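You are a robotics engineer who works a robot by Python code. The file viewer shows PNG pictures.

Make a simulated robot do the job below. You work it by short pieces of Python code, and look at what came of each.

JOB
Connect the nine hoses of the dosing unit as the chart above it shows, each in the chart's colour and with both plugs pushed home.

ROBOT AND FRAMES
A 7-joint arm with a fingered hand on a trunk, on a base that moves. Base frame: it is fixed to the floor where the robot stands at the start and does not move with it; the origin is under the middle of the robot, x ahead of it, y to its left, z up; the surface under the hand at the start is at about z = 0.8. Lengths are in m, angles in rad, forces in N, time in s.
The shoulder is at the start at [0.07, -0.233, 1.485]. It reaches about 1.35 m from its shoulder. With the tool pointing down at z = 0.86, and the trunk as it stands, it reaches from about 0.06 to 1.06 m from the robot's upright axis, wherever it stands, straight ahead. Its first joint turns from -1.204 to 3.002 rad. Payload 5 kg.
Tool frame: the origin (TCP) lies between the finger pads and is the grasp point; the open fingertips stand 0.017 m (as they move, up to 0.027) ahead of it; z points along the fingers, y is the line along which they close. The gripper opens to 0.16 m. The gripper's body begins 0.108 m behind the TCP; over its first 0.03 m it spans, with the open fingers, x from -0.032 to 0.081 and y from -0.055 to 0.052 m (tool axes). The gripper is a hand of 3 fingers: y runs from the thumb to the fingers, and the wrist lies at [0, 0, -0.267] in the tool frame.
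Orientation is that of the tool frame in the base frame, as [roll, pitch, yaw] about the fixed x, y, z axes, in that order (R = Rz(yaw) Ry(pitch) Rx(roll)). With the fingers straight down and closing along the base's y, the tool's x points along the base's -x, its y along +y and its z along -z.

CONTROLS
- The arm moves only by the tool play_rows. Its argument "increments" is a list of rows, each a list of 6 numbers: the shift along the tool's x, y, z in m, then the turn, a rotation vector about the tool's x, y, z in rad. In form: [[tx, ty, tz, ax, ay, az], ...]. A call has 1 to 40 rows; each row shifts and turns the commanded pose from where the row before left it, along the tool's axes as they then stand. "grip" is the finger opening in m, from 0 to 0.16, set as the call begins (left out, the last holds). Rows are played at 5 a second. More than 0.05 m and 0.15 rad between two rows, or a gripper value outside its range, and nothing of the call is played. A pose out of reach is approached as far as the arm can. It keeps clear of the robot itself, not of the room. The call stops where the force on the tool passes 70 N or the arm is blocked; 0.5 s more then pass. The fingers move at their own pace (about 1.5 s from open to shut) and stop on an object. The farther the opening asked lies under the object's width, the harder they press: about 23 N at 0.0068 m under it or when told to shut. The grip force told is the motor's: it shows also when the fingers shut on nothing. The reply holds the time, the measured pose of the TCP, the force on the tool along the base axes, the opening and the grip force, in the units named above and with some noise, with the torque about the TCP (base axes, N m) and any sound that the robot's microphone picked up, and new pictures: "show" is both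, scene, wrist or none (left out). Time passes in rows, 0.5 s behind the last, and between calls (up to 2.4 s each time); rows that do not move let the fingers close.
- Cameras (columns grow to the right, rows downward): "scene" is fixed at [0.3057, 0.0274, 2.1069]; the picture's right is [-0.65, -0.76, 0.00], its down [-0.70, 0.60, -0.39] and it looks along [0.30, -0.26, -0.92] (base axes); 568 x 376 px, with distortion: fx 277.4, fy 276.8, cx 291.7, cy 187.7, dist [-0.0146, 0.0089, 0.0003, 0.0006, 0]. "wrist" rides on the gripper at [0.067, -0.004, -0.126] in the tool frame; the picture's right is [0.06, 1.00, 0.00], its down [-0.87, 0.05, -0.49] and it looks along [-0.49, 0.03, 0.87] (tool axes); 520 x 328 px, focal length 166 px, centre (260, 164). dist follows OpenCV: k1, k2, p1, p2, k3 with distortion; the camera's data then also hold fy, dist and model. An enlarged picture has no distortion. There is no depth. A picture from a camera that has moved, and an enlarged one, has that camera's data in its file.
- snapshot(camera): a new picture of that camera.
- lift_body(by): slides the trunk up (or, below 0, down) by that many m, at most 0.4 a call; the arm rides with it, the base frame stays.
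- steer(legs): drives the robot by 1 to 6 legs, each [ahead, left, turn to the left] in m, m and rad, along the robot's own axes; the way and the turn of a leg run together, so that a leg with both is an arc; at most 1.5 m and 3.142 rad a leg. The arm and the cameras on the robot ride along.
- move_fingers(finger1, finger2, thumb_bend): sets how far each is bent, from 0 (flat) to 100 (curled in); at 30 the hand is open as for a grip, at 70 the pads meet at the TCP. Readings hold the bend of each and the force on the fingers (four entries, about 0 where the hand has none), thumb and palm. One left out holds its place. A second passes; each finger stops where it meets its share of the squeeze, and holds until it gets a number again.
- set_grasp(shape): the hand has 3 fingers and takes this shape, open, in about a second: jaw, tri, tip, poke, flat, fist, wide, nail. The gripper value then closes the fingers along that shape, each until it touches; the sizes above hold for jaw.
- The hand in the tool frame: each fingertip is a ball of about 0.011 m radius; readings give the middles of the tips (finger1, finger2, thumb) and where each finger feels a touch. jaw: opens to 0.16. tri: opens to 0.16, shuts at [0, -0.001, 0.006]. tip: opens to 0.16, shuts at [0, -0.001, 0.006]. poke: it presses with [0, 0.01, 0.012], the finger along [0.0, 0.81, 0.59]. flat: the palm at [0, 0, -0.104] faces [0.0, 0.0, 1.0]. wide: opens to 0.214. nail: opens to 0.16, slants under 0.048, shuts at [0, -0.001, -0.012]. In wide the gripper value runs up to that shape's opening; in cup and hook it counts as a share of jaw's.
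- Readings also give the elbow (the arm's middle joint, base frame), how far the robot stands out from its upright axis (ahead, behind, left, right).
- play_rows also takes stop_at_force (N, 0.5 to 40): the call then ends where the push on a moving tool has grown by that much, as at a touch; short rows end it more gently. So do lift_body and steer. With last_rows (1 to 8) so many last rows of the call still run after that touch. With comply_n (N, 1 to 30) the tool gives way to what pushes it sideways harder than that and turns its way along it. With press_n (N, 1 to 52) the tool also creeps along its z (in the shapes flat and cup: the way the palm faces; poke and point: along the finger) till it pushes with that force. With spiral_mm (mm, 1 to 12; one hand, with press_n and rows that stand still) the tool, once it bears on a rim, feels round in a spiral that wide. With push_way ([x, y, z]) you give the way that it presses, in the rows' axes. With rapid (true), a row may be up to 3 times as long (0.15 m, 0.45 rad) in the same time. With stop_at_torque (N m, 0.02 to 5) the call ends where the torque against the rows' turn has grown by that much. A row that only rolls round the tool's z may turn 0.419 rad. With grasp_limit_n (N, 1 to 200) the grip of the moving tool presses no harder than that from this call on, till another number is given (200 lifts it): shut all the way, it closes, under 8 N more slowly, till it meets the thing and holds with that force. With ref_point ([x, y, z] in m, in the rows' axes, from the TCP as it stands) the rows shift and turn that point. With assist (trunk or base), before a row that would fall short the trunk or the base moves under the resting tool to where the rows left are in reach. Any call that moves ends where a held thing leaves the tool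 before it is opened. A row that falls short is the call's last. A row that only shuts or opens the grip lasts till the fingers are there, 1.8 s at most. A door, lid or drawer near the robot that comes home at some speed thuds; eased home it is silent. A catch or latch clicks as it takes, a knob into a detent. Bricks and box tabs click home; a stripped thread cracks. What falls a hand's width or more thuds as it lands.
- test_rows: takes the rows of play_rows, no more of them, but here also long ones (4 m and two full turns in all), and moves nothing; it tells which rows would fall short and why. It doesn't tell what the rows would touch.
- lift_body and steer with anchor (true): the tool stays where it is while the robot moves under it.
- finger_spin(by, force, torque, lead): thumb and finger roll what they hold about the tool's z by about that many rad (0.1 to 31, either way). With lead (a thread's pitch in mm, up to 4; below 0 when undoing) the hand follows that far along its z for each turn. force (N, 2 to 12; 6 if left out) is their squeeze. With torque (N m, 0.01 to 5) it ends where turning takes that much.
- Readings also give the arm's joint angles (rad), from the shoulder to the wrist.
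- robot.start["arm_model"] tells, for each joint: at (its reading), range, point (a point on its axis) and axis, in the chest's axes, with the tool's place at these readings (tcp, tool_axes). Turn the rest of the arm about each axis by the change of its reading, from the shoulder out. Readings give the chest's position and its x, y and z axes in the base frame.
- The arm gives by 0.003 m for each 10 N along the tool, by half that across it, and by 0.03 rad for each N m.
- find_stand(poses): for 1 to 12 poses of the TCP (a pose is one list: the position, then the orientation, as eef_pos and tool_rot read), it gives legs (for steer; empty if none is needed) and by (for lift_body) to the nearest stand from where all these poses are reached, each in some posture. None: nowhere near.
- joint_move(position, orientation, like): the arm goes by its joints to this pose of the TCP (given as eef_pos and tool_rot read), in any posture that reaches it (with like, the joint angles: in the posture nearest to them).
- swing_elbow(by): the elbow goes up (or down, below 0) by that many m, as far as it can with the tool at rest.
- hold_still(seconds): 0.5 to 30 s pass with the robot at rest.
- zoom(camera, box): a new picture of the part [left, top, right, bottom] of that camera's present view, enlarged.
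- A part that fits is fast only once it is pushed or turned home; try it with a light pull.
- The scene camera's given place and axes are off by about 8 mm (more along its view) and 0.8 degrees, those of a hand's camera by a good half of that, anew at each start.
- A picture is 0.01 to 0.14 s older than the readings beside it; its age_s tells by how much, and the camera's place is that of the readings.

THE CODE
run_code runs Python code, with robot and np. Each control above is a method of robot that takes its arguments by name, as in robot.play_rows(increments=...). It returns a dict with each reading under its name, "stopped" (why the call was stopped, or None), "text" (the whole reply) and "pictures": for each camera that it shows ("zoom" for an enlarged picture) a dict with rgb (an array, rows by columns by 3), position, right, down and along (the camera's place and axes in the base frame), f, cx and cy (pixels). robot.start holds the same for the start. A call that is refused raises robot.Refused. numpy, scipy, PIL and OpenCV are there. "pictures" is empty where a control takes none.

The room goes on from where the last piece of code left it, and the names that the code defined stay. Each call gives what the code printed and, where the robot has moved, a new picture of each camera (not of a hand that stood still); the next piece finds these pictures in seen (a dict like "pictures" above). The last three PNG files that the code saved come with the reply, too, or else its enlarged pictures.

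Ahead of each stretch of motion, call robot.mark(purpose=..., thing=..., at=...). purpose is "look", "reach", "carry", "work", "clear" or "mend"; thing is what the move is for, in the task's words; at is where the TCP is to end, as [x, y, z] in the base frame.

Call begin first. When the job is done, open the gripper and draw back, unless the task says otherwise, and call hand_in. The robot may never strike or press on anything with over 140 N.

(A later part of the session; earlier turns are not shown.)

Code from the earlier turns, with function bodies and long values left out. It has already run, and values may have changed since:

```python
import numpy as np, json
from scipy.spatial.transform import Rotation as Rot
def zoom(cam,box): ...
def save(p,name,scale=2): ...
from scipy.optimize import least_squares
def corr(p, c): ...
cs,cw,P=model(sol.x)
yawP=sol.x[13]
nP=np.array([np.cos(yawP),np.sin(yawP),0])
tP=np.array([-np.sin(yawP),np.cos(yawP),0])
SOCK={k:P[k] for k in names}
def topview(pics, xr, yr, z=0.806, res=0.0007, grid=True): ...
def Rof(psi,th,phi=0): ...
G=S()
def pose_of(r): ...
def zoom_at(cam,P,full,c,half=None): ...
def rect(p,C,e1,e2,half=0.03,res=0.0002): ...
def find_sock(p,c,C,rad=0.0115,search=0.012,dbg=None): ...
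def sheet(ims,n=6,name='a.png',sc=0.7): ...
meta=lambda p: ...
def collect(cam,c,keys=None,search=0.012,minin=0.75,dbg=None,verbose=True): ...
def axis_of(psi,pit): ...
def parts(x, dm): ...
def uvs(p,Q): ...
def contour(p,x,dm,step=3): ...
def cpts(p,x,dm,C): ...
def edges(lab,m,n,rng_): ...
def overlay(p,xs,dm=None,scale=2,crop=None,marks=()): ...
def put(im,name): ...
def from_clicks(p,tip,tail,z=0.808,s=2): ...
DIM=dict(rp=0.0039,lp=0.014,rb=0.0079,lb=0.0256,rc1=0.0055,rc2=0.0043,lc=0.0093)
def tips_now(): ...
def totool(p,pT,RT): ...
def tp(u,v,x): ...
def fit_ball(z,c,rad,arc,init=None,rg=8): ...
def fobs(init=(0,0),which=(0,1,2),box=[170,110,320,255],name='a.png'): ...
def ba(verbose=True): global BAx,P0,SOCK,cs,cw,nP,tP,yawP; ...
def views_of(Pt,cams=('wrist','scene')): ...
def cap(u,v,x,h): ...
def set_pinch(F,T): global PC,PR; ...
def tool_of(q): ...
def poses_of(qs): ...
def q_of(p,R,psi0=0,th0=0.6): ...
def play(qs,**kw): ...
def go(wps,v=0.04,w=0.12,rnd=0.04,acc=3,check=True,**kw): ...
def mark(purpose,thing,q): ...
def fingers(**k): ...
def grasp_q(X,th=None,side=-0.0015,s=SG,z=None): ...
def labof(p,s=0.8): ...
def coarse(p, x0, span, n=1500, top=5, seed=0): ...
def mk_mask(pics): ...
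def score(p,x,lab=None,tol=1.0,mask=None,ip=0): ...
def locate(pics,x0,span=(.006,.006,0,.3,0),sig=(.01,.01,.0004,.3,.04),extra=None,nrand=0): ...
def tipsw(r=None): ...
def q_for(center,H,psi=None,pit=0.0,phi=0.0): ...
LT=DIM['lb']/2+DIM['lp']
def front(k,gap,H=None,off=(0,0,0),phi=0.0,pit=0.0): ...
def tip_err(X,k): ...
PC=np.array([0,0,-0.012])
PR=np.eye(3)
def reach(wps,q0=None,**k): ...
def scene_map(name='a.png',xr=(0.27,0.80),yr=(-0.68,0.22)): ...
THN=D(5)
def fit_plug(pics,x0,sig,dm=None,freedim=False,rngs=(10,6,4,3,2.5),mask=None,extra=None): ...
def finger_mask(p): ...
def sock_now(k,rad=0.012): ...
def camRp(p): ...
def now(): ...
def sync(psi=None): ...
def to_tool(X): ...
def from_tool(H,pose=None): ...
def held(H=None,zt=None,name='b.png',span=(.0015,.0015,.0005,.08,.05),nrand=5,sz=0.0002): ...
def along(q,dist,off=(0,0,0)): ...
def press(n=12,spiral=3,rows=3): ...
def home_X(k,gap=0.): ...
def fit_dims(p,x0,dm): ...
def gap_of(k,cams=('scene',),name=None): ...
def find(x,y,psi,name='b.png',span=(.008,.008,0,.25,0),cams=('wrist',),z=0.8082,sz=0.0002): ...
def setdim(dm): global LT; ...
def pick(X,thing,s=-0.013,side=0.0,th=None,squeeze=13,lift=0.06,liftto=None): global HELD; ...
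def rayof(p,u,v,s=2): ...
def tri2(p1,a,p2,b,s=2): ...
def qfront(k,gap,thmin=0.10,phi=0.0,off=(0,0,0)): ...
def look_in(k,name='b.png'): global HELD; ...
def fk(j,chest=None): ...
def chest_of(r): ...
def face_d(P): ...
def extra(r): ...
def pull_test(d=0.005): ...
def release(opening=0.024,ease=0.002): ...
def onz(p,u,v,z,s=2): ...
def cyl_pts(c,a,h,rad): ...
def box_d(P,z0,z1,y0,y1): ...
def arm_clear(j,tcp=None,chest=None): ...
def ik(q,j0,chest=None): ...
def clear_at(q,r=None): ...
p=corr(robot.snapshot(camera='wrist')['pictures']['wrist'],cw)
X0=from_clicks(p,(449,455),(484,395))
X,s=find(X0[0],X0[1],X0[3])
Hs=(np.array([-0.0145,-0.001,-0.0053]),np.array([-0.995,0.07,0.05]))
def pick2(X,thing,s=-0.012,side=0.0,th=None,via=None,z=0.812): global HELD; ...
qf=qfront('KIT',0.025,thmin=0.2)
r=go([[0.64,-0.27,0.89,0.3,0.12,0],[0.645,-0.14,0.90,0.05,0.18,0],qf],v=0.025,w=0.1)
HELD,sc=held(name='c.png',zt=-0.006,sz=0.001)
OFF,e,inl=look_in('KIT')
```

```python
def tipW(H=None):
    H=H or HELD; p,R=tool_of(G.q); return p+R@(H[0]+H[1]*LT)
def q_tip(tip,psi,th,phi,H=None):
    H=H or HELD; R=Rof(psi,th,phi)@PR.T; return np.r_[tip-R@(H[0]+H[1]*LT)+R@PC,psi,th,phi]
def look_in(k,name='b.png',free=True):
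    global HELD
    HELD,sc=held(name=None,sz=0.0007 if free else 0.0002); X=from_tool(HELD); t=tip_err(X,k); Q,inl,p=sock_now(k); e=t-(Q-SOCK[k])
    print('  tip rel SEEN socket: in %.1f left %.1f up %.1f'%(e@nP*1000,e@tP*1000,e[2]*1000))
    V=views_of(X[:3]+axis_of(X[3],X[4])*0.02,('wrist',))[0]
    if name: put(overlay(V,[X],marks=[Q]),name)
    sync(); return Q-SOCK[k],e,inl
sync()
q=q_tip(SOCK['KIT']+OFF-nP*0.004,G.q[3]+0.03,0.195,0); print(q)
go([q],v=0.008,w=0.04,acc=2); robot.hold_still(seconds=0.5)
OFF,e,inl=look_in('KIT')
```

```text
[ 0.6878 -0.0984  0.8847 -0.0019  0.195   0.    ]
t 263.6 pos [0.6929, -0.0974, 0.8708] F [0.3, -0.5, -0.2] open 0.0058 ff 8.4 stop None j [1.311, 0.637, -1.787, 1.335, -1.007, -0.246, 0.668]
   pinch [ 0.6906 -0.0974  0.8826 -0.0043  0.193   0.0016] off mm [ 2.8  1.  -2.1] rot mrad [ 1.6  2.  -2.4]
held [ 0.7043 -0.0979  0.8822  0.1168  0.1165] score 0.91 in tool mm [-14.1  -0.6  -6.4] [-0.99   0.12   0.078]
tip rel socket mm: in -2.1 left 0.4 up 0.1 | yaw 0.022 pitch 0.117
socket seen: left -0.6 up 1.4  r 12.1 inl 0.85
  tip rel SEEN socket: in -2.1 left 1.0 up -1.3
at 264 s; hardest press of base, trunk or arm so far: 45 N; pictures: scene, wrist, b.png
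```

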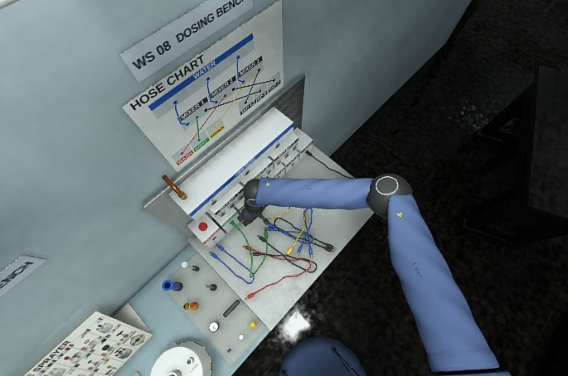

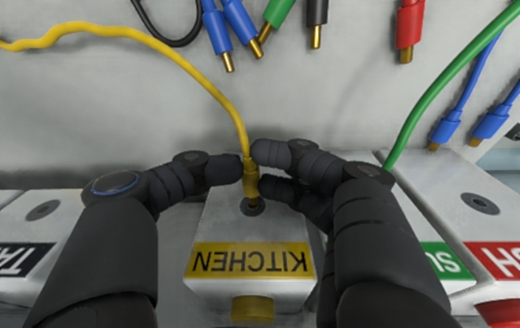

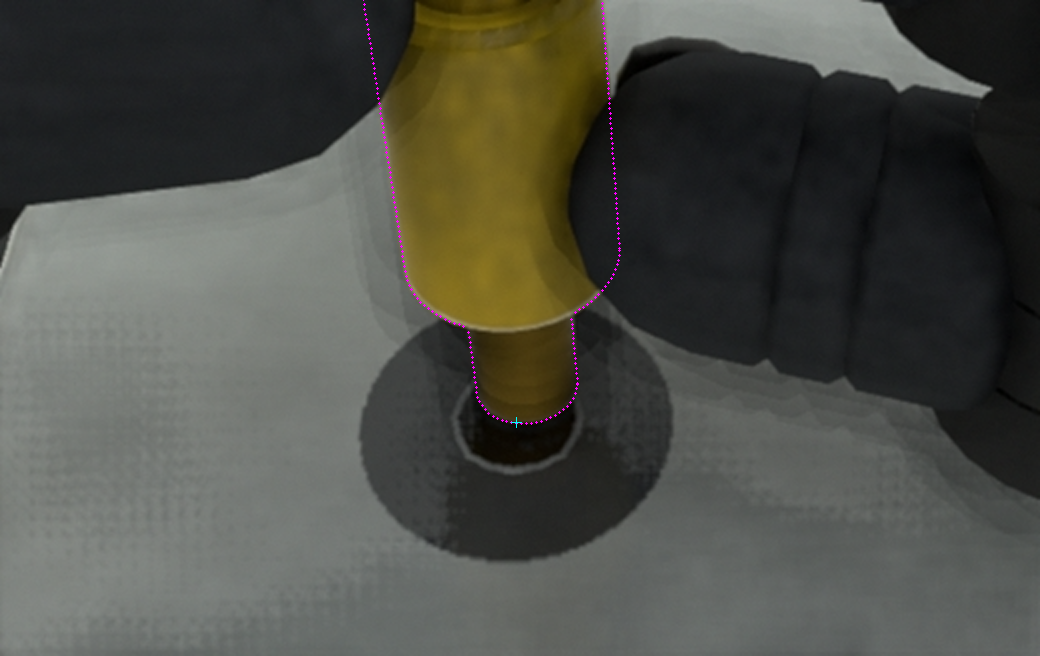

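```python
def feed(e,depth=0.008,kz=0.6,F=6):
    sync(); t0=tipW(); c=-(e@tP)*tP-np.array([0,0,e[2]*kz]); d=-(e@nP)
    qs=[q_tip(t0+c+nP*min(d*0.3,0.001),*G.q[3:])]+[q_tip(t0+c+nP*s,*G.q[3:]) for s in np.linspace(d,d+depth,4)]
    r=play(np.array(qs),stop_at_force=F); extra(r); tipsw(); sync(); dd=tipW()-t0; print('fed: tip now in %.1f'%((dd@nP-d)*1000)); return dd@nP-d
mark('work','yellow hose plug into KITCHEN',along(G.q,0.016))
din=feed(e)
H2,sc=held(); tip_err(from_tool(H2),'KIT')
```

```text
t 265.8 pos [0.6977, -0.0994, 0.8726] F [-2.4, 0.7, -0.6] open 0.0049 ff 12.1 stop stopped in row 5: the force on the tool changed by as much as was asked; the commanded pose now lies on the row's line, as far along as the tool got j [1.311, 0.634, -1.785, 1.323, -1.007, -0.243, 0.658]
   pinch [ 0.6954 -0.0994  0.8844 -0.0023  0.195   0.0016] off mm [0. 0. 0.] rot mrad [0. 0. 0.]
  F [-2.4, 0.7, -0.6] forces [2.4, 7.8, 10.2] ff 12.1 tips [[0.0146, 0.007, -0.0115], [-0.0151, 0.0162, -0.0121], [0.0006, -0.0171, -0.0127]] 
  world [[0.6812, -0.0924, 0.8811], [0.7102, -0.0833, 0.8874], [0.6946, -0.1165, 0.8849]] touch [[0.6859, -0.098, 0.8798], [0.7131, -0.0917, 0.8837], [0.6984, -0.1085, 0.8822]] t 265.8
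fed: tip now in 2.8
held [ 0.7099 -0.099   0.8833  0.1445  0.0566] score 0.85 in tool mm [-14.7   0.   -6.4] [-0.98   0.147  0.137]
tip rel socket mm: in 3.6 left -0.5 up -0.3 | yaw 0.049 pitch 0.057
at 266 s; hardest press of base, trunk or arm so far: 45 N; pictures: scene, wrist, b.png
```

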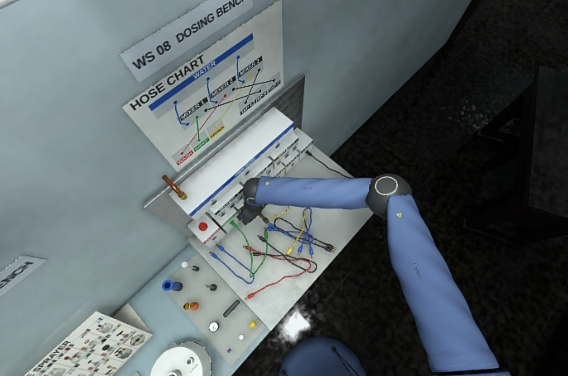

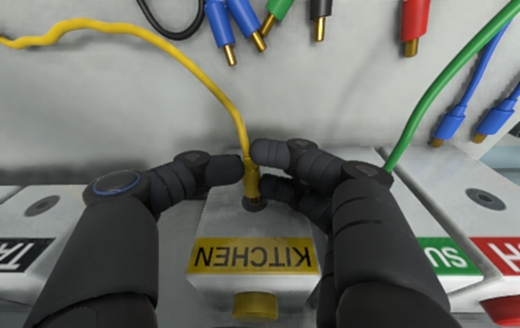

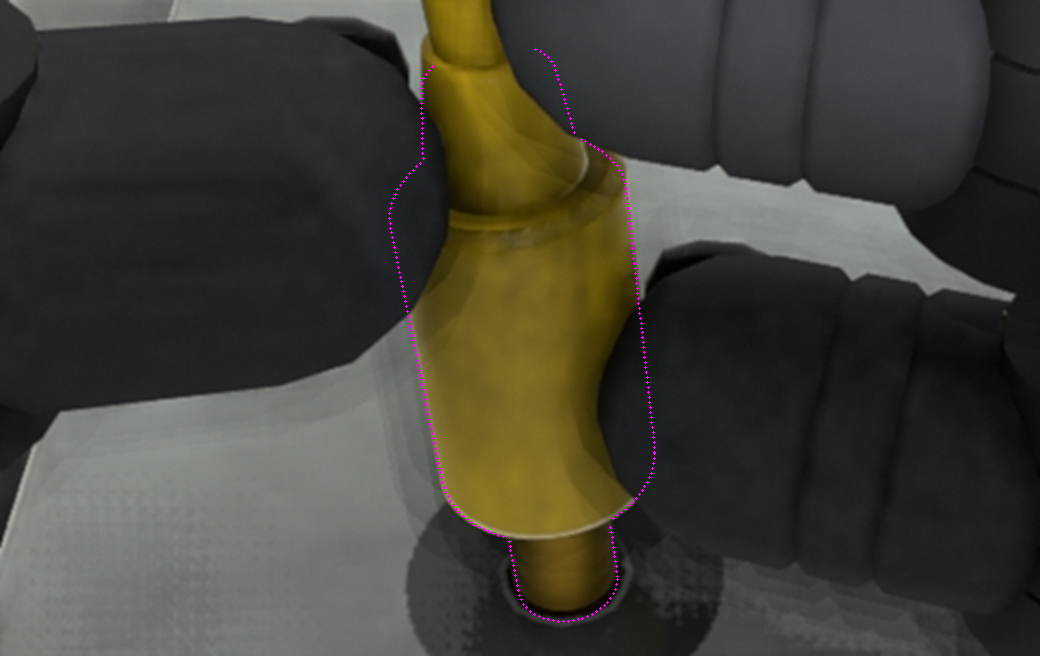

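```python
def push_home(n=14,dyaw=None,rows=8):
    sync(); p,R=G.p,G.R
    if dyaw is None: dyaw=float(np.clip(yawP-0.015-G.q[3],-0.02,0.12))
    w=R.T@np.array([0,0,dyaw/5]); inc=[[0,0,0,0,0,0]]+[[0,0,0,*map(float,w)]]*5+[[0,0,0,0,0,0]]*(rows-6)
    r=robot.play_rows(increments=inc,press_n=n,push_way=[float(v) for v in R.T@nP],ref_point=[float(v) for v in HELD[0]+HELD[1]*0.012]); G.last=r; sync(); d=G.p-p
    print('press went in %.1f left %.1f up %.1f'%(d@nP*1000,d@tP*1000,d[2]*1000),'| stop:',r['stopped'],r.get('mean force'),r.get('moment'),G.q.round(3)); extra(r); tipsw(); return r
r=push_home()
H2,sc=held(H2,span=(.002,.001,.0005,.12,.1)); tip_err(from_tool(H2),'KIT')
```

```text
press went in 1.4 left -1.3 up -1.5 | stop: None [-13.58, -0.97, 0.58] [0.07, -0.16, -0.04] [ 0.696 -0.1    0.884  0.081  0.197  0.002]
  F [-14.1, -3.3, 0.3] forces [4.4, 7.7, 14.7] ff 11.7 tips [[0.0145, 0.0077, -0.0114], [-0.0149, 0.015, -0.012], [0.0006, -0.0171, -0.0127]] 
  world [[0.682, -0.0929, 0.8798], [0.71, -0.0834, 0.8862], [0.6973, -0.1166, 0.8838]] touch [[0.6868, -0.0988, 0.8782], [0.713, -0.09, 0.8831], [0.6994, -0.1085, 0.8818]] t 267.6
held [ 0.7116 -0.0992  0.8819  0.1955 -0.0159] score 0.81 in tool mm [-14.9  -0.1  -6.4] [-0.971  0.115  0.21 ]
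tip rel socket mm: in 5.1 left 0.5 up -3.6 | yaw 0.100 pitch -0.016
at 268 s; hardest press of base, trunk or arm so far: 45 N; pictures: scene, wrist, b.png
```

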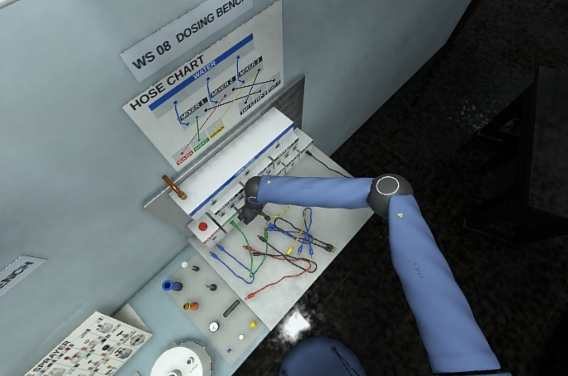

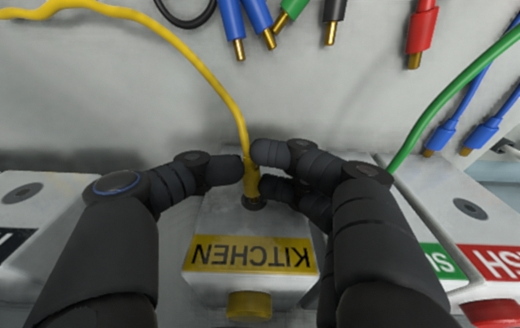

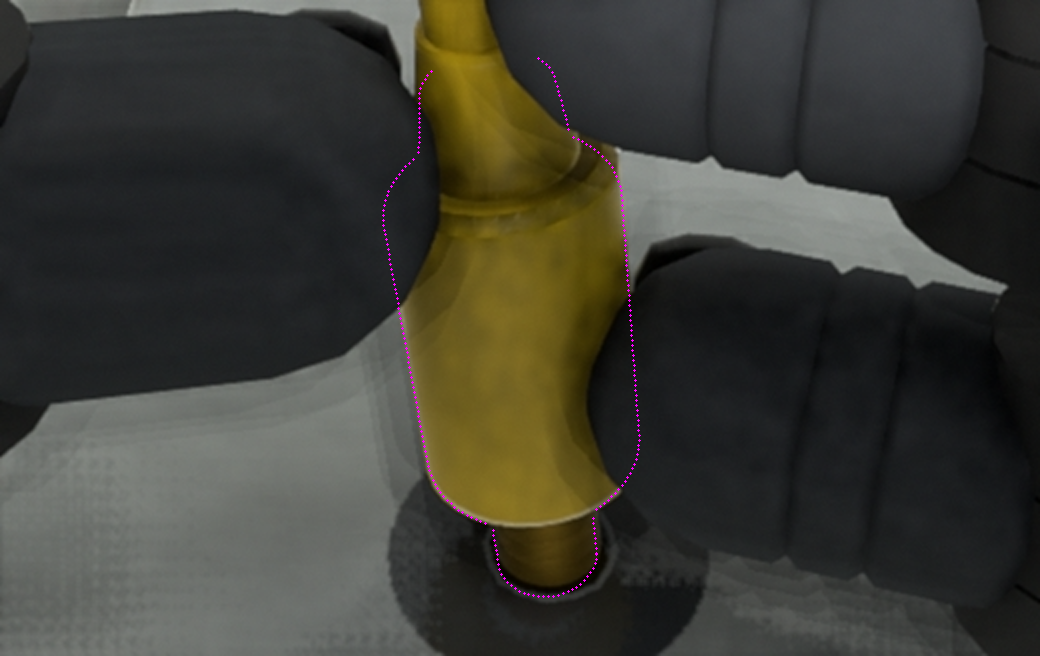

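```python
sync(); t0=tipW()
q=q_tip(t0-nP*0.002+[0,0,0.0005],-0.025,0.185,0)
go([q],v=0.003,w=0.035,acc=1,check=False); tipsw()
r=press(n=13,spiral=3); extra(r); print([l for l in r['text'].split('\n') if 'first touch' in l],G.q.round(4))
H2,sc=held(H2,span=(.002,.001,.0005,.12,.1)); tip_err(from_tool(H2),'KIT')
```

```text
t 268.7 pos [0.7002, -0.0963, 0.8732] F [-7.7, -1.9, 0.7] open 0.0051 ff 12.2 stop None j [1.307, 0.621, -1.775, 1.307, -1.026, -0.243, 0.675]
   pinch [ 0.698  -0.0962  0.885  -0.0243  0.187  -0.0035] off mm [ 4.4 -0.  -0.5] rot mrad [-3.6 -1.9  0.7]
  F [-7.7, -1.9, 0.7] forces [3.3, 6.8, 13.1] ff 12.2 tips [[0.0145, 0.0077, -0.0114], [-0.0149, 0.015, -0.012], [0.0006, -0.0171, -0.0127]] 
  world [[0.684, -0.0882, 0.8817], [0.713, -0.0816, 0.8877], [0.6968, -0.1133, 0.8856]] touch [[0.6882, -0.0959, 0.8792], [0.7156, -0.0883, 0.8845], [0.6991, -0.1049, 0.8839]] t 268.7
press went in 2.0 left 2.5 up 4.2 | stop: None {'mean force': [-5.25, -0.73, 1.24], 'moment': [0.03, 0.0, 0.01]}
  F [-3.3, -1.7, -1.1] forces [2.5, 6.2, 16.2] ff 11.9 tips [[0.0156, 0.0074, -0.0107], [-0.0157, 0.0148, -0.0106], [0.0006, -0.0171, -0.0127]] 
  world [[0.6848, -0.0868, 0.8849], [0.7156, -0.08, 0.8909], [0.6985, -0.1115, 0.8899]] touch [[0.6916, -0.0934, 0.8828], [0.7204, -0.088, 0.8844], [0.7033, -0.1034, 0.8843]] t 285.1
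['the tool went since the first touch: [0.0022, 0.002, 0.0035]'] [ 0.6976 -0.0937  0.8902 -0.0227  0.1961 -0.0074]
held [ 0.7117 -0.0951  0.8874  0.0796 -0.0728] score 0.81 in tool mm [-13.3  -1.1  -6.5] [-0.959  0.102  0.264]
tip rel socket mm: in 5.7 left 1.4 up 0.3 | yaw -0.016 pitch -0.073
at 285 s; hardest press of base, trunk or arm so far: 45 N; pictures: scene, wrist, b.png
```

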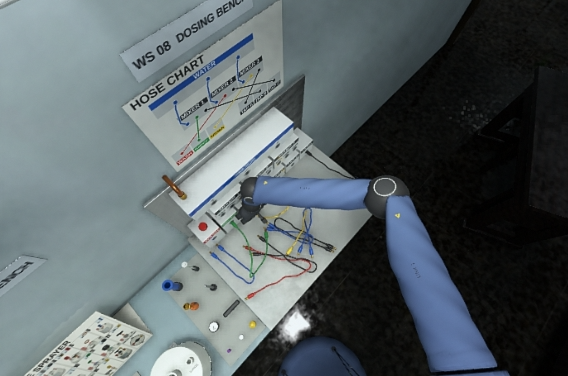

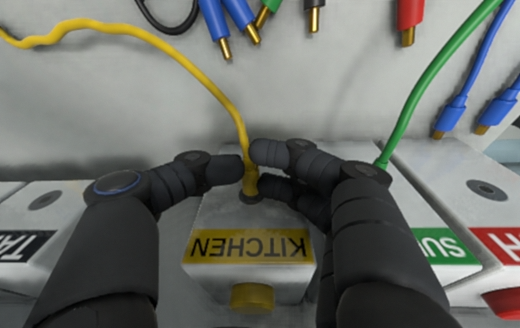

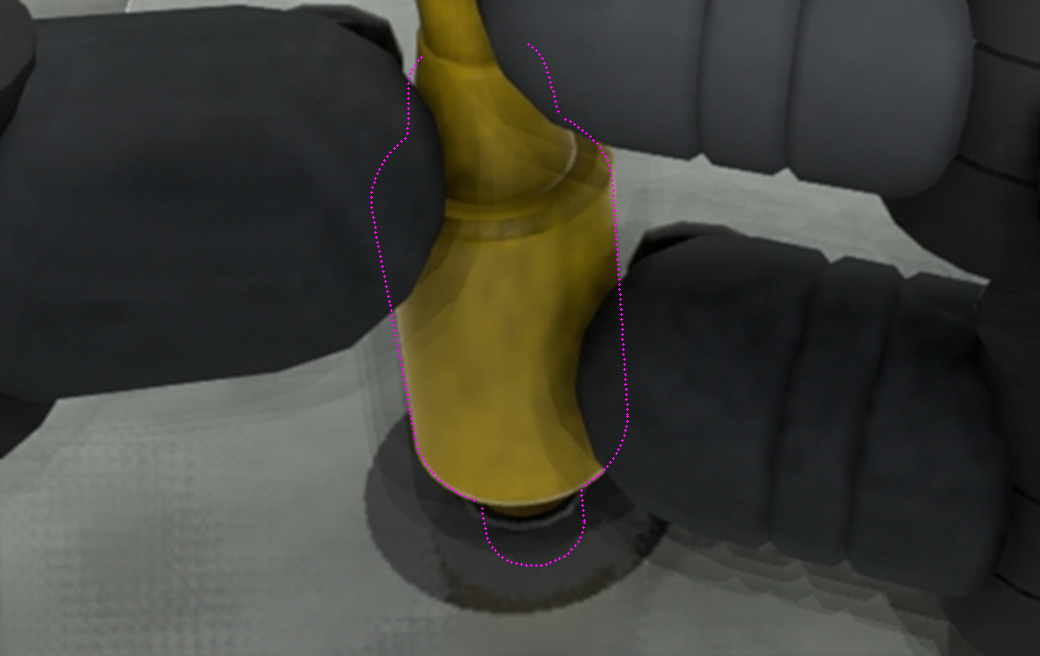

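```python
HELD=H2
def push2(n=14,dyaw=0.0,shift=(0,0,0),rows=8,nr=4):
    sync(); p,R=G.p,G.R
    w=R.T@np.array([0,0,dyaw/nr]); t=R.T@np.array(shift)/nr
    inc=[[*map(float,t),*map(float,w)]]*nr+[[0,0,0,0,0,0]]*(rows-nr)
    r=robot.play_rows(increments=inc,press_n=n,push_way=[float(v) for v in R.T@nP],ref_point=[float(v) for v in HELD[0]]); G.last=r; sync(); d=G.p-p
    print('press went in %.1f left %.1f up %.1f'%(d@nP*1000,d@tP*1000,d[2]*1000),'| stop:',r['stopped'],r.get('mean force'),r.get('moment'),G.q.round(3)); extra(r); tipsw(); return r
r=push2(15,0.0,shift=tP*-0.001+[0,0,-0.0015])
H2,sc=held(H2,span=(.002,.001,.0005,.12,.1)); tip_err(from_tool(H2),'KIT')
```

```text
press went in 1.3 left -1.9 up -1.2 | stop: None [-15.64, -2.36, 4.07] [0.03, -0.15, -0.04] [ 0.699 -0.096  0.889 -0.022  0.199 -0.008]
  F [-15.6, -2.6, 5.2] forces [4.6, 8.0, 20.3] ff 11.8 tips [[0.0156, 0.0074, -0.0107], [-0.0157, 0.0148, -0.0106], [0.0006, -0.0171, -0.0127]] 
  world [[0.6862, -0.0881, 0.8837], [0.717, -0.0813, 0.8898], [0.6999, -0.1128, 0.8889]] touch [[0.6924, -0.0942, 0.8833], [0.7204, -0.0891, 0.8845], [0.7035, -0.1046, 0.8858]] t 286.9
held [ 0.7165 -0.0964  0.887  -0.0163 -0.3515] score 0.74 in tool mm [-16.7  -0.5  -6.5] [-0.852  0.008  0.523]
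tip rel socket mm: in 8.6 left -2.6 up -7.4 | yaw -0.112 pitch -0.352
at 287 s; hardest press of base, trunk or arm so far: 45 N; pictures: scene, wrist, b.png
```

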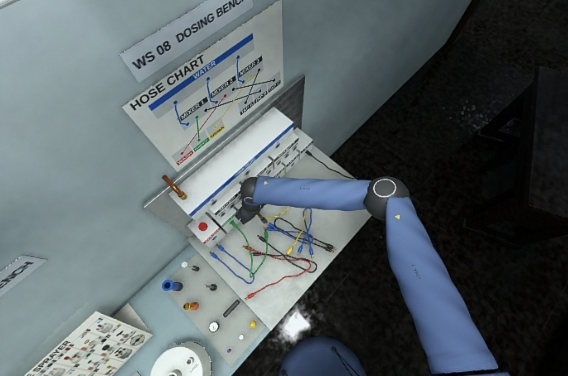

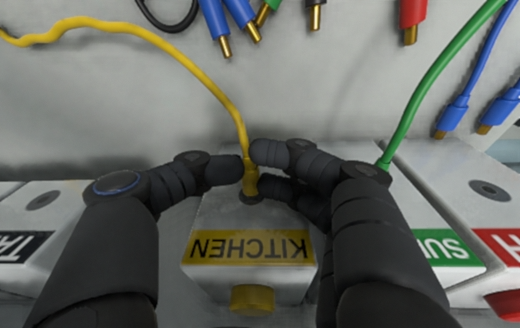

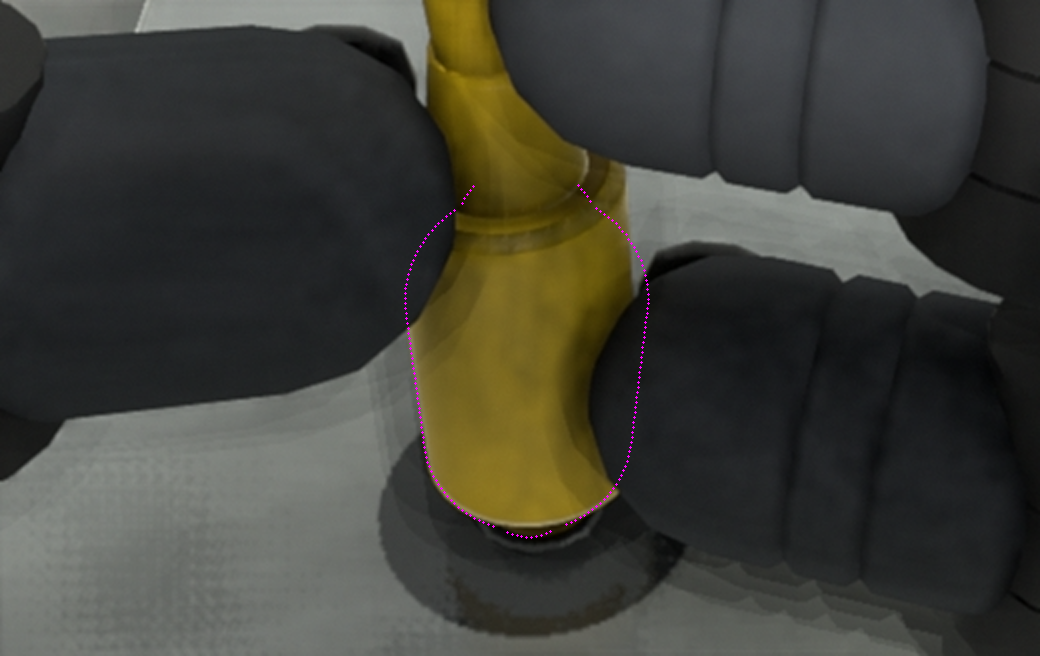

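```python
sync(); print(G.q)
# unload first (commanded pose lies ahead of the measured one), loosen
v=G.R.T@(-nP*0.002); r=robot.play_rows(increments=[[*map(float,v),0,0,0]],grip=0.018); r=robot.play_rows(increments=[[0]*6]*3); G.last=r; tipsw(); sync(); print(G.q)
def plug_in_sock(k,g0=0.005,name='b.png'):
    V=views_of(home_X(k,g0)[:3],('wrist',)); mk0=mk_mask(V)
    mask=lambda ip,p,m,C:mk0(ip,p,m,C)*(C[:,0]>0)
    def ex(x):
        a=axis_of(x[3],x[4]); f=x[:3]+a*(((SOCK[k]+nP*0.002-x[:3])@nP)/(a@nP))-SOCK[k]; return [f@tP/0.0005,f[2]/0.0005]
    res=[]
    for g in (g0-0.003,g0,g0+0.003):
      for dp in(-0.05,0.05):
        X0=home_X(k,g); X0[4]=dp; X0[2]-=dp*(0.015+g)
        x,_,b=fit_plug(V,X0,np.array([.01,.01,.01,.1,.1]),rngs=(5,4,3,2.5),extra=ex,mask=mask)
        res.append((score(V[0],x,mask=mask,ip=0),x))
    s,x=max(res,key=lambda t:t[0]); g=-(x[:3]+axis_of(x[3],x[4])*DIM['lb']/2-SOCK[k])@nP
    print(k,'gap %.1f mm yaw %.3f pitch %.3f score %.2f'%(g*1000,x[3]-yawP,x[4],s),'in tool',(to_tool(x)[0]*1000).round(1),to_tool(x)[1].round(3))
    if name: put(overlay(V[0],[x]),name)
    return x,g
Xp,g=plug_in_sock('KIT')
```

```text
[ 0.699  -0.0955  0.8891 -0.0219  0.1989 -0.008 ]
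  F [0.1, -0.6, 0.6] forces [0.0, 0.0, 0.7] ff 0.0 tips [[0.0152, 0.02, -0.011], [-0.015, 0.0199, -0.0123], [0.0002, -0.022, -0.0134]] 
  world [[0.6882, -0.0734, 0.8834], [0.7176, -0.0741, 0.8906], [0.7016, -0.1157, 0.8889]] touch [None, None, [0.7031, -0.1047, 0.8862]] t 288.6
[ 0.7023 -0.0939  0.8889 -0.0199  0.1971 -0.0067]
KIT gap 3.8 mm yaw 0.011 pitch 0.083 score 0.86 in tool [-12.9  -2.1  -4.8] [-0.986  0.125  0.111]
at 289 s; hardest press of base, trunk or arm so far: 45 N; pictures: scene, wrist, b.png
```

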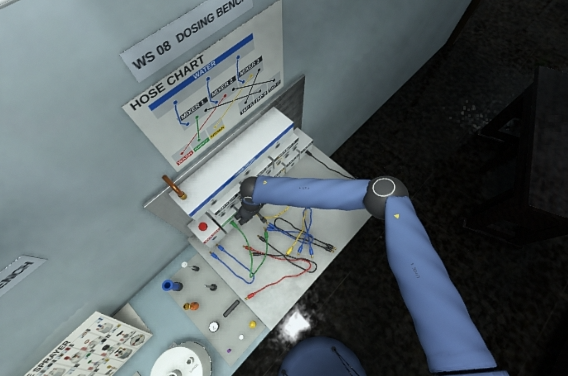

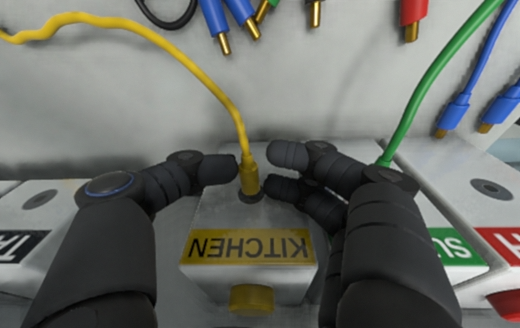

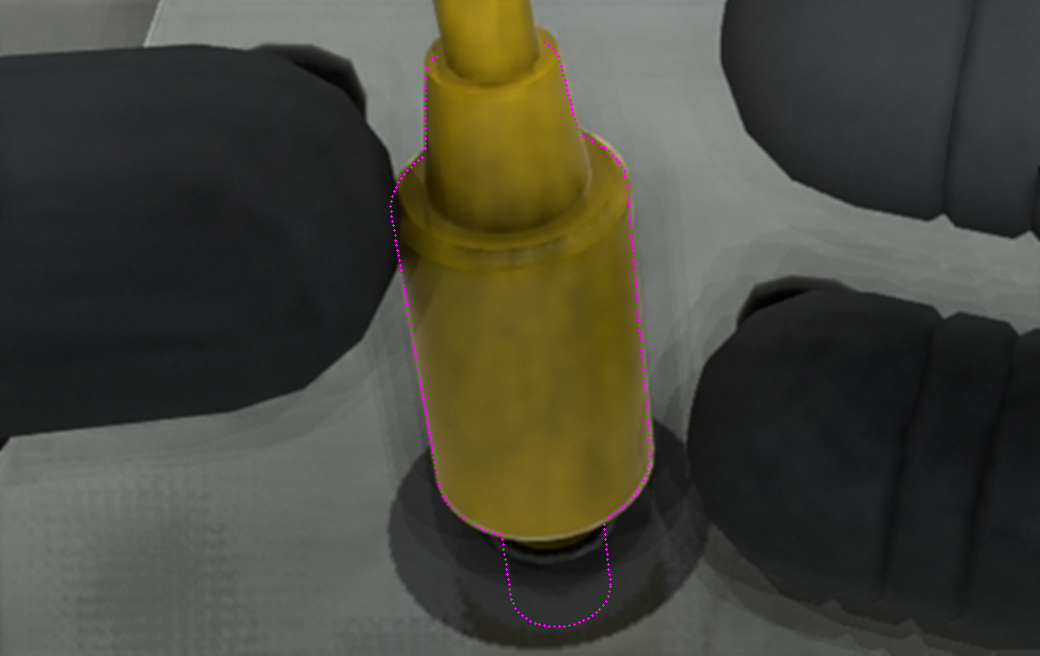

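```python
def q_body(c,psi,th,phi,h=(-0.0155,-0.001,-0.006)):
    R=Rof(psi,th,phi)@PR.T; return np.r_[c-R@np.array(h)+R@PC,psi,th,phi]
c=home_X('KIT',g)[:3]+[0,0,0.0003]+tP*((Xp[:3]-SOCK['KIT'])@tP)
q=q_body(c,0.06,0.19,0); print(q,clear_at(along(q,0.006)))
go([q],v=0.003,w=0.04,acc=1,check=False)
r=robot.play_rows(increments=[[0]*6],grip=0.0,grasp_limit_n=9); G.last=r; tipsw(); extra(r); sync(); print(G.q)
Xp,g=plug_in_sock('KIT',g); HELD=to_tool(Xp)
```

```text
[ 0.6998 -0.0963  0.8884  0.06    0.19    0.    ] {'j5': np.float64(13.8), 'fore': np.float64(55.6), 'l56': np.float64(31.4), 'j6': np.float64(15.9), 'l7': np.float64(16.9)}
t 289.5 pos [0.7015, -0.0959, 0.8744] F [-0.2, -0.1, 0.1] open 0.0186 ff 0.0 stop None j [1.297, 0.63, -1.751, 1.306, -1.019, -0.239, 0.578]
   pinch [ 0.6992 -0.096   0.8862  0.0563  0.193  -0.0016] off mm [-0.6  0.2 -2.2] rot mrad [-1.4 -3.1 -3.7]
  F [-0.5, -0.2, 1.1] forces [0.2, 0.2, 0.4] ff 2.9 tips [[0.0152, 0.01, -0.0114], [-0.0153, 0.0161, -0.0108], [0.0002, -0.0206, -0.0131]] 
  world [[0.6843, -0.087, 0.8831], [0.7139, -0.0792, 0.8883], [0.7004, -0.1167, 0.8877]] touch [] t 290.5
[ 0.7004 -0.096   0.8875  0.0562  0.1922  0.0004]
KIT gap 4.2 mm yaw 0.033 pitch 0.055 score 0.87 in tool [-14.6  -1.8  -6.1] [-0.988  0.072  0.136]
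at 291 s; hardest press of base, trunk or arm so far: 45 N; pictures: scene, wrist, b.png
```

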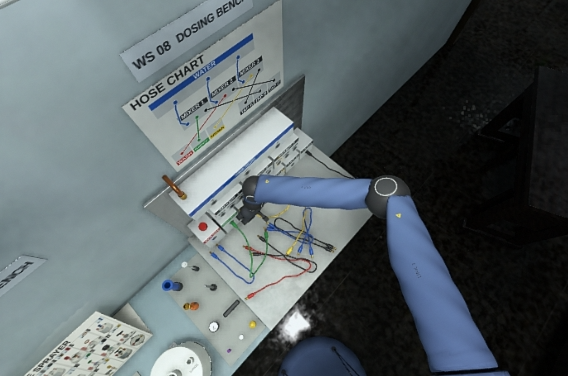

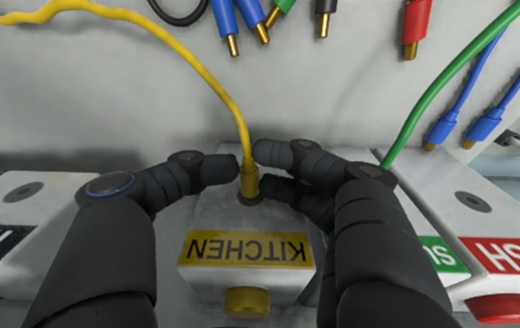

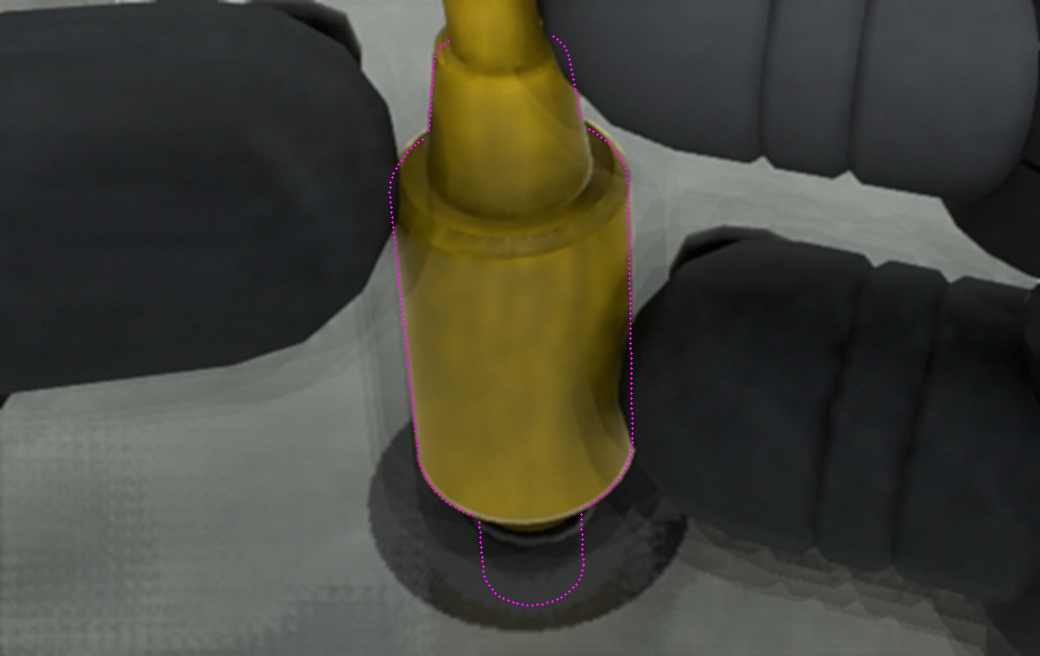

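```python
r=robot.play_rows(increments=[[0]*6]*3,grip=0.0,grasp_limit_n=12); G.last=r; tipsw(); extra(r)
r=push2(15,rows=6)
Xp,g=plug_in_sock('KIT',0.002)
```

```text
F [-0.1, 0.0, 0.0] forces [1.1, 3.8, 7.1] ff 8.0 tips [[0.0152, 0.01, -0.0114], [-0.0149, 0.0149, -0.0125], [0.0, -0.0179, -0.0125]] 
  world [[0.6843, -0.0873, 0.8829], [0.7133, -0.0809, 0.8897], [0.7005, -0.1144, 0.8869]] touch [[0.6893, -0.095, 0.8853], [0.7141, -0.0883, 0.887], [0.702, -0.1054, 0.8855]] t 291.5
press went in 3.0 left 0.4 up -0.3 | stop: None [-11.16, -0.63, 1.21] [0.02, -0.2, 0.01] [ 0.703 -0.096  0.887  0.057  0.195  0.   ]
  F [-13.6, -1.0, 1.4] forces [4.6, 6.6, 13.1] ff 11.7 tips [[0.0147, 0.0085, -0.011], [-0.0149, 0.0149, -0.0125], [0.0, -0.0179, -0.0125]] 
  world [[0.6896, -0.0889, 0.8814], [0.718, -0.0809, 0.8886], [0.7051, -0.1145, 0.8858]] touch [[0.6926, -0.0953, 0.8841], [0.7196, -0.0895, 0.8849], [0.706, -0.1056, 0.8849]] t 292.9
KIT gap 2.4 mm yaw 0.024 pitch 0.021 score 0.95 in tool [-13.7  -1.   -7.1] [-0.983  0.063  0.173]
at 293 s; hardest press of base, trunk or arm so far: 45 N; pictures: scene, wrist, b.png
```

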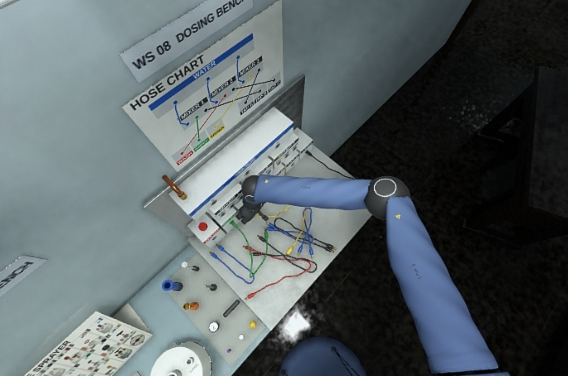

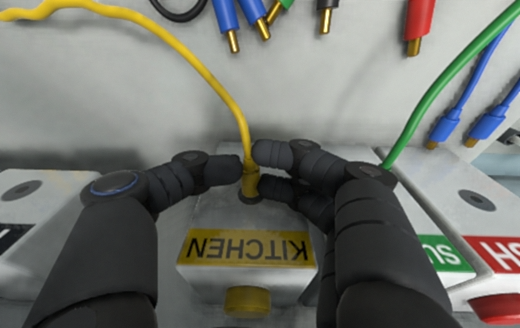

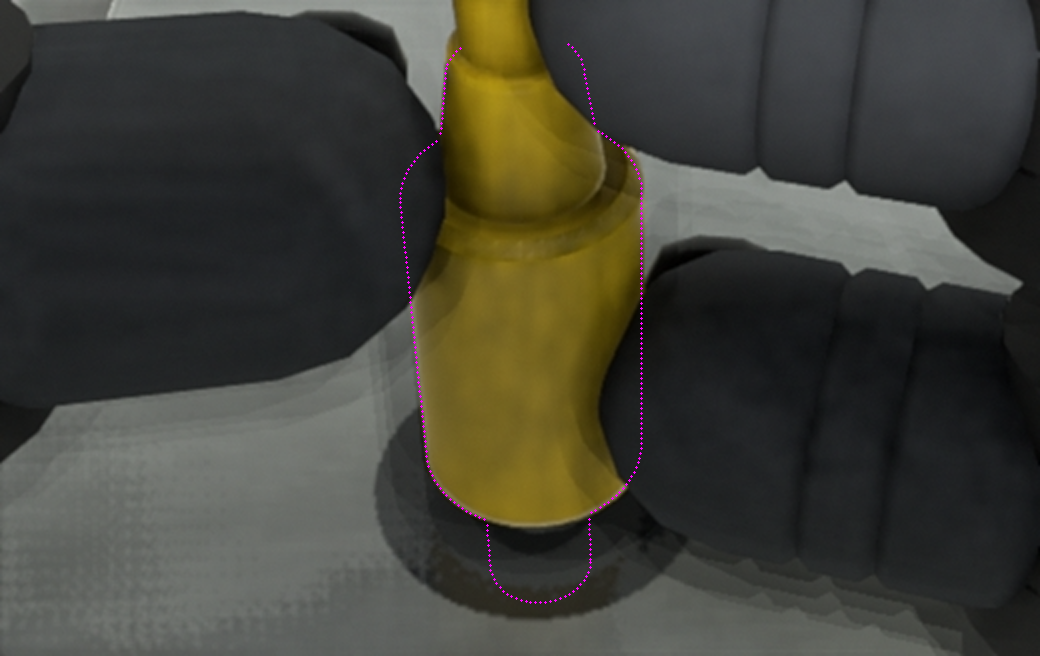

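```python
r=push2(19,rows=8)
Xp,g=plug_in_sock('KIT',0.002)
```

```text
press went in 3.6 left -0.6 up -0.7 | stop: None [-14.7, -1.36, 2.32] [0.04, -0.19, 0.05] [ 0.707 -0.096  0.886  0.057  0.192 -0.001]
   >> ['heard: snap']
  F [-18.2, -2.1, 3.7] forces [5.3, 8.2, 14.6] ff 12.4 tips [[0.0144, 0.0096, -0.0126], [-0.0149, 0.0149, -0.0125], [0.0, -0.0181, -0.0144]] 
  world [[0.6925, -0.0869, 0.8833], [0.7209, -0.0799, 0.8888], [0.7079, -0.1137, 0.8879]] touch [[0.6959, -0.0942, 0.8834], [0.7223, -0.087, 0.8858], [0.7097, -0.1047, 0.886]] t 294.7
KIT gap -0.2 mm yaw 0.017 pitch 0.028 score 0.91 in tool [-12.7  -1.1  -7.9] [-0.985  0.055  0.162]
at 295 s; hardest press of base, trunk or arm so far: 45 N; pictures: scene, wrist, b.png
```

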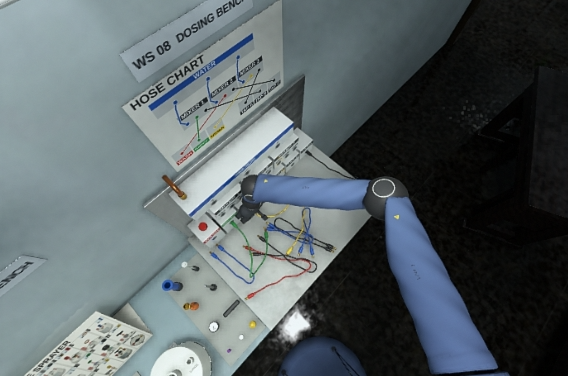

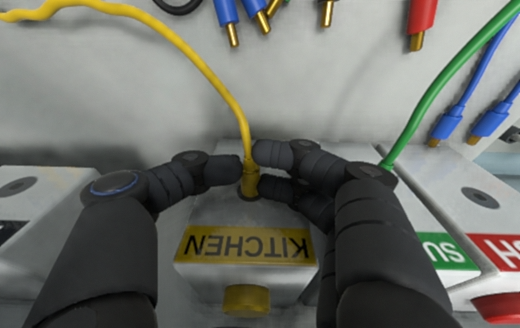

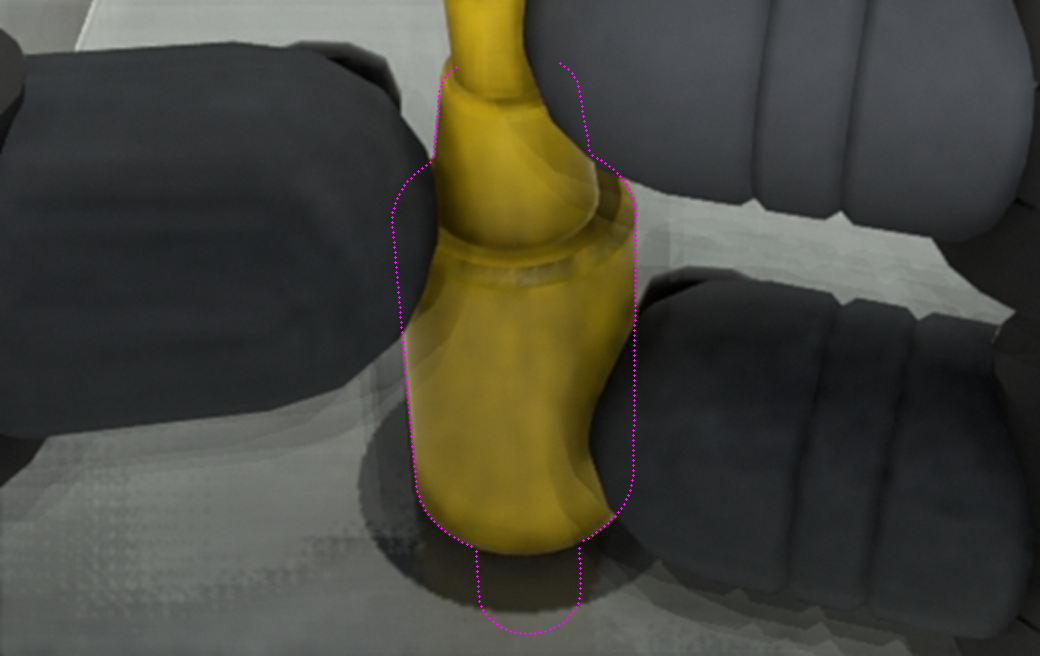

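```python
def pull_test(d=0.0075):
    sync(); p0=G.p.copy(); R=G.R; v=R.T@(-nP*d/3)
    r=robot.play_rows(increments=[[*map(float,v),0,0,0]]*3+[[0]*6]*2); G.last=r; extra(r)
    p,_=pose_of(r); F=np.array(r.get('mean force',r['wrist_force'])); print('pull: moved %.1f mm, force %.1f N'%((p0-p)@nP*1000,F@nP),F); return r
r=pull_test()
pc=corr(robot.snapshot(camera='wrist')['pictures']['wrist'],cw); posec=now()
zc=corr(zoom('wrist',[70,130,270,256]),cw); save(zc,'b.png')
release(0.026,0.001)
zo=corr(zoom('wrist',[60,130,260,256]),cw); save(zo,'c.png'); poseo=now()
tiles=[zoom('scene',[u,v,u+95,v+63]) for u,v in [(195,225),(225,265),(165,255),(185,290),(215,195)]]
tv=topview([corr(t,cs) for t in tiles],(0.3,0.8),(-0.1,0.45),z=0.805); put(tv,'a.png')
```

```text
pull: moved 0.0 mm, force -3.6 N [-3.68  0.22  1.11]
  F [-0.5, 0.6, 0.3] forces [0.0, 0.7, 0.0] ff 0.1 tips [[0.0157, 0.0228, -0.012], [-0.0151, 0.0254, -0.012], [0.0, -0.0249, -0.0127]] 
  world [[0.6903, -0.0744, 0.884], [0.7204, -0.0701, 0.8899], [0.7083, -0.1212, 0.8877]] touch [None, [0.7282, -0.0409, 0.8978], None] t 297.1
at 297 s; hardest press of base, trunk or arm so far: 45 N; pictures: scene, wrist, b.png, c.png, a.png
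```

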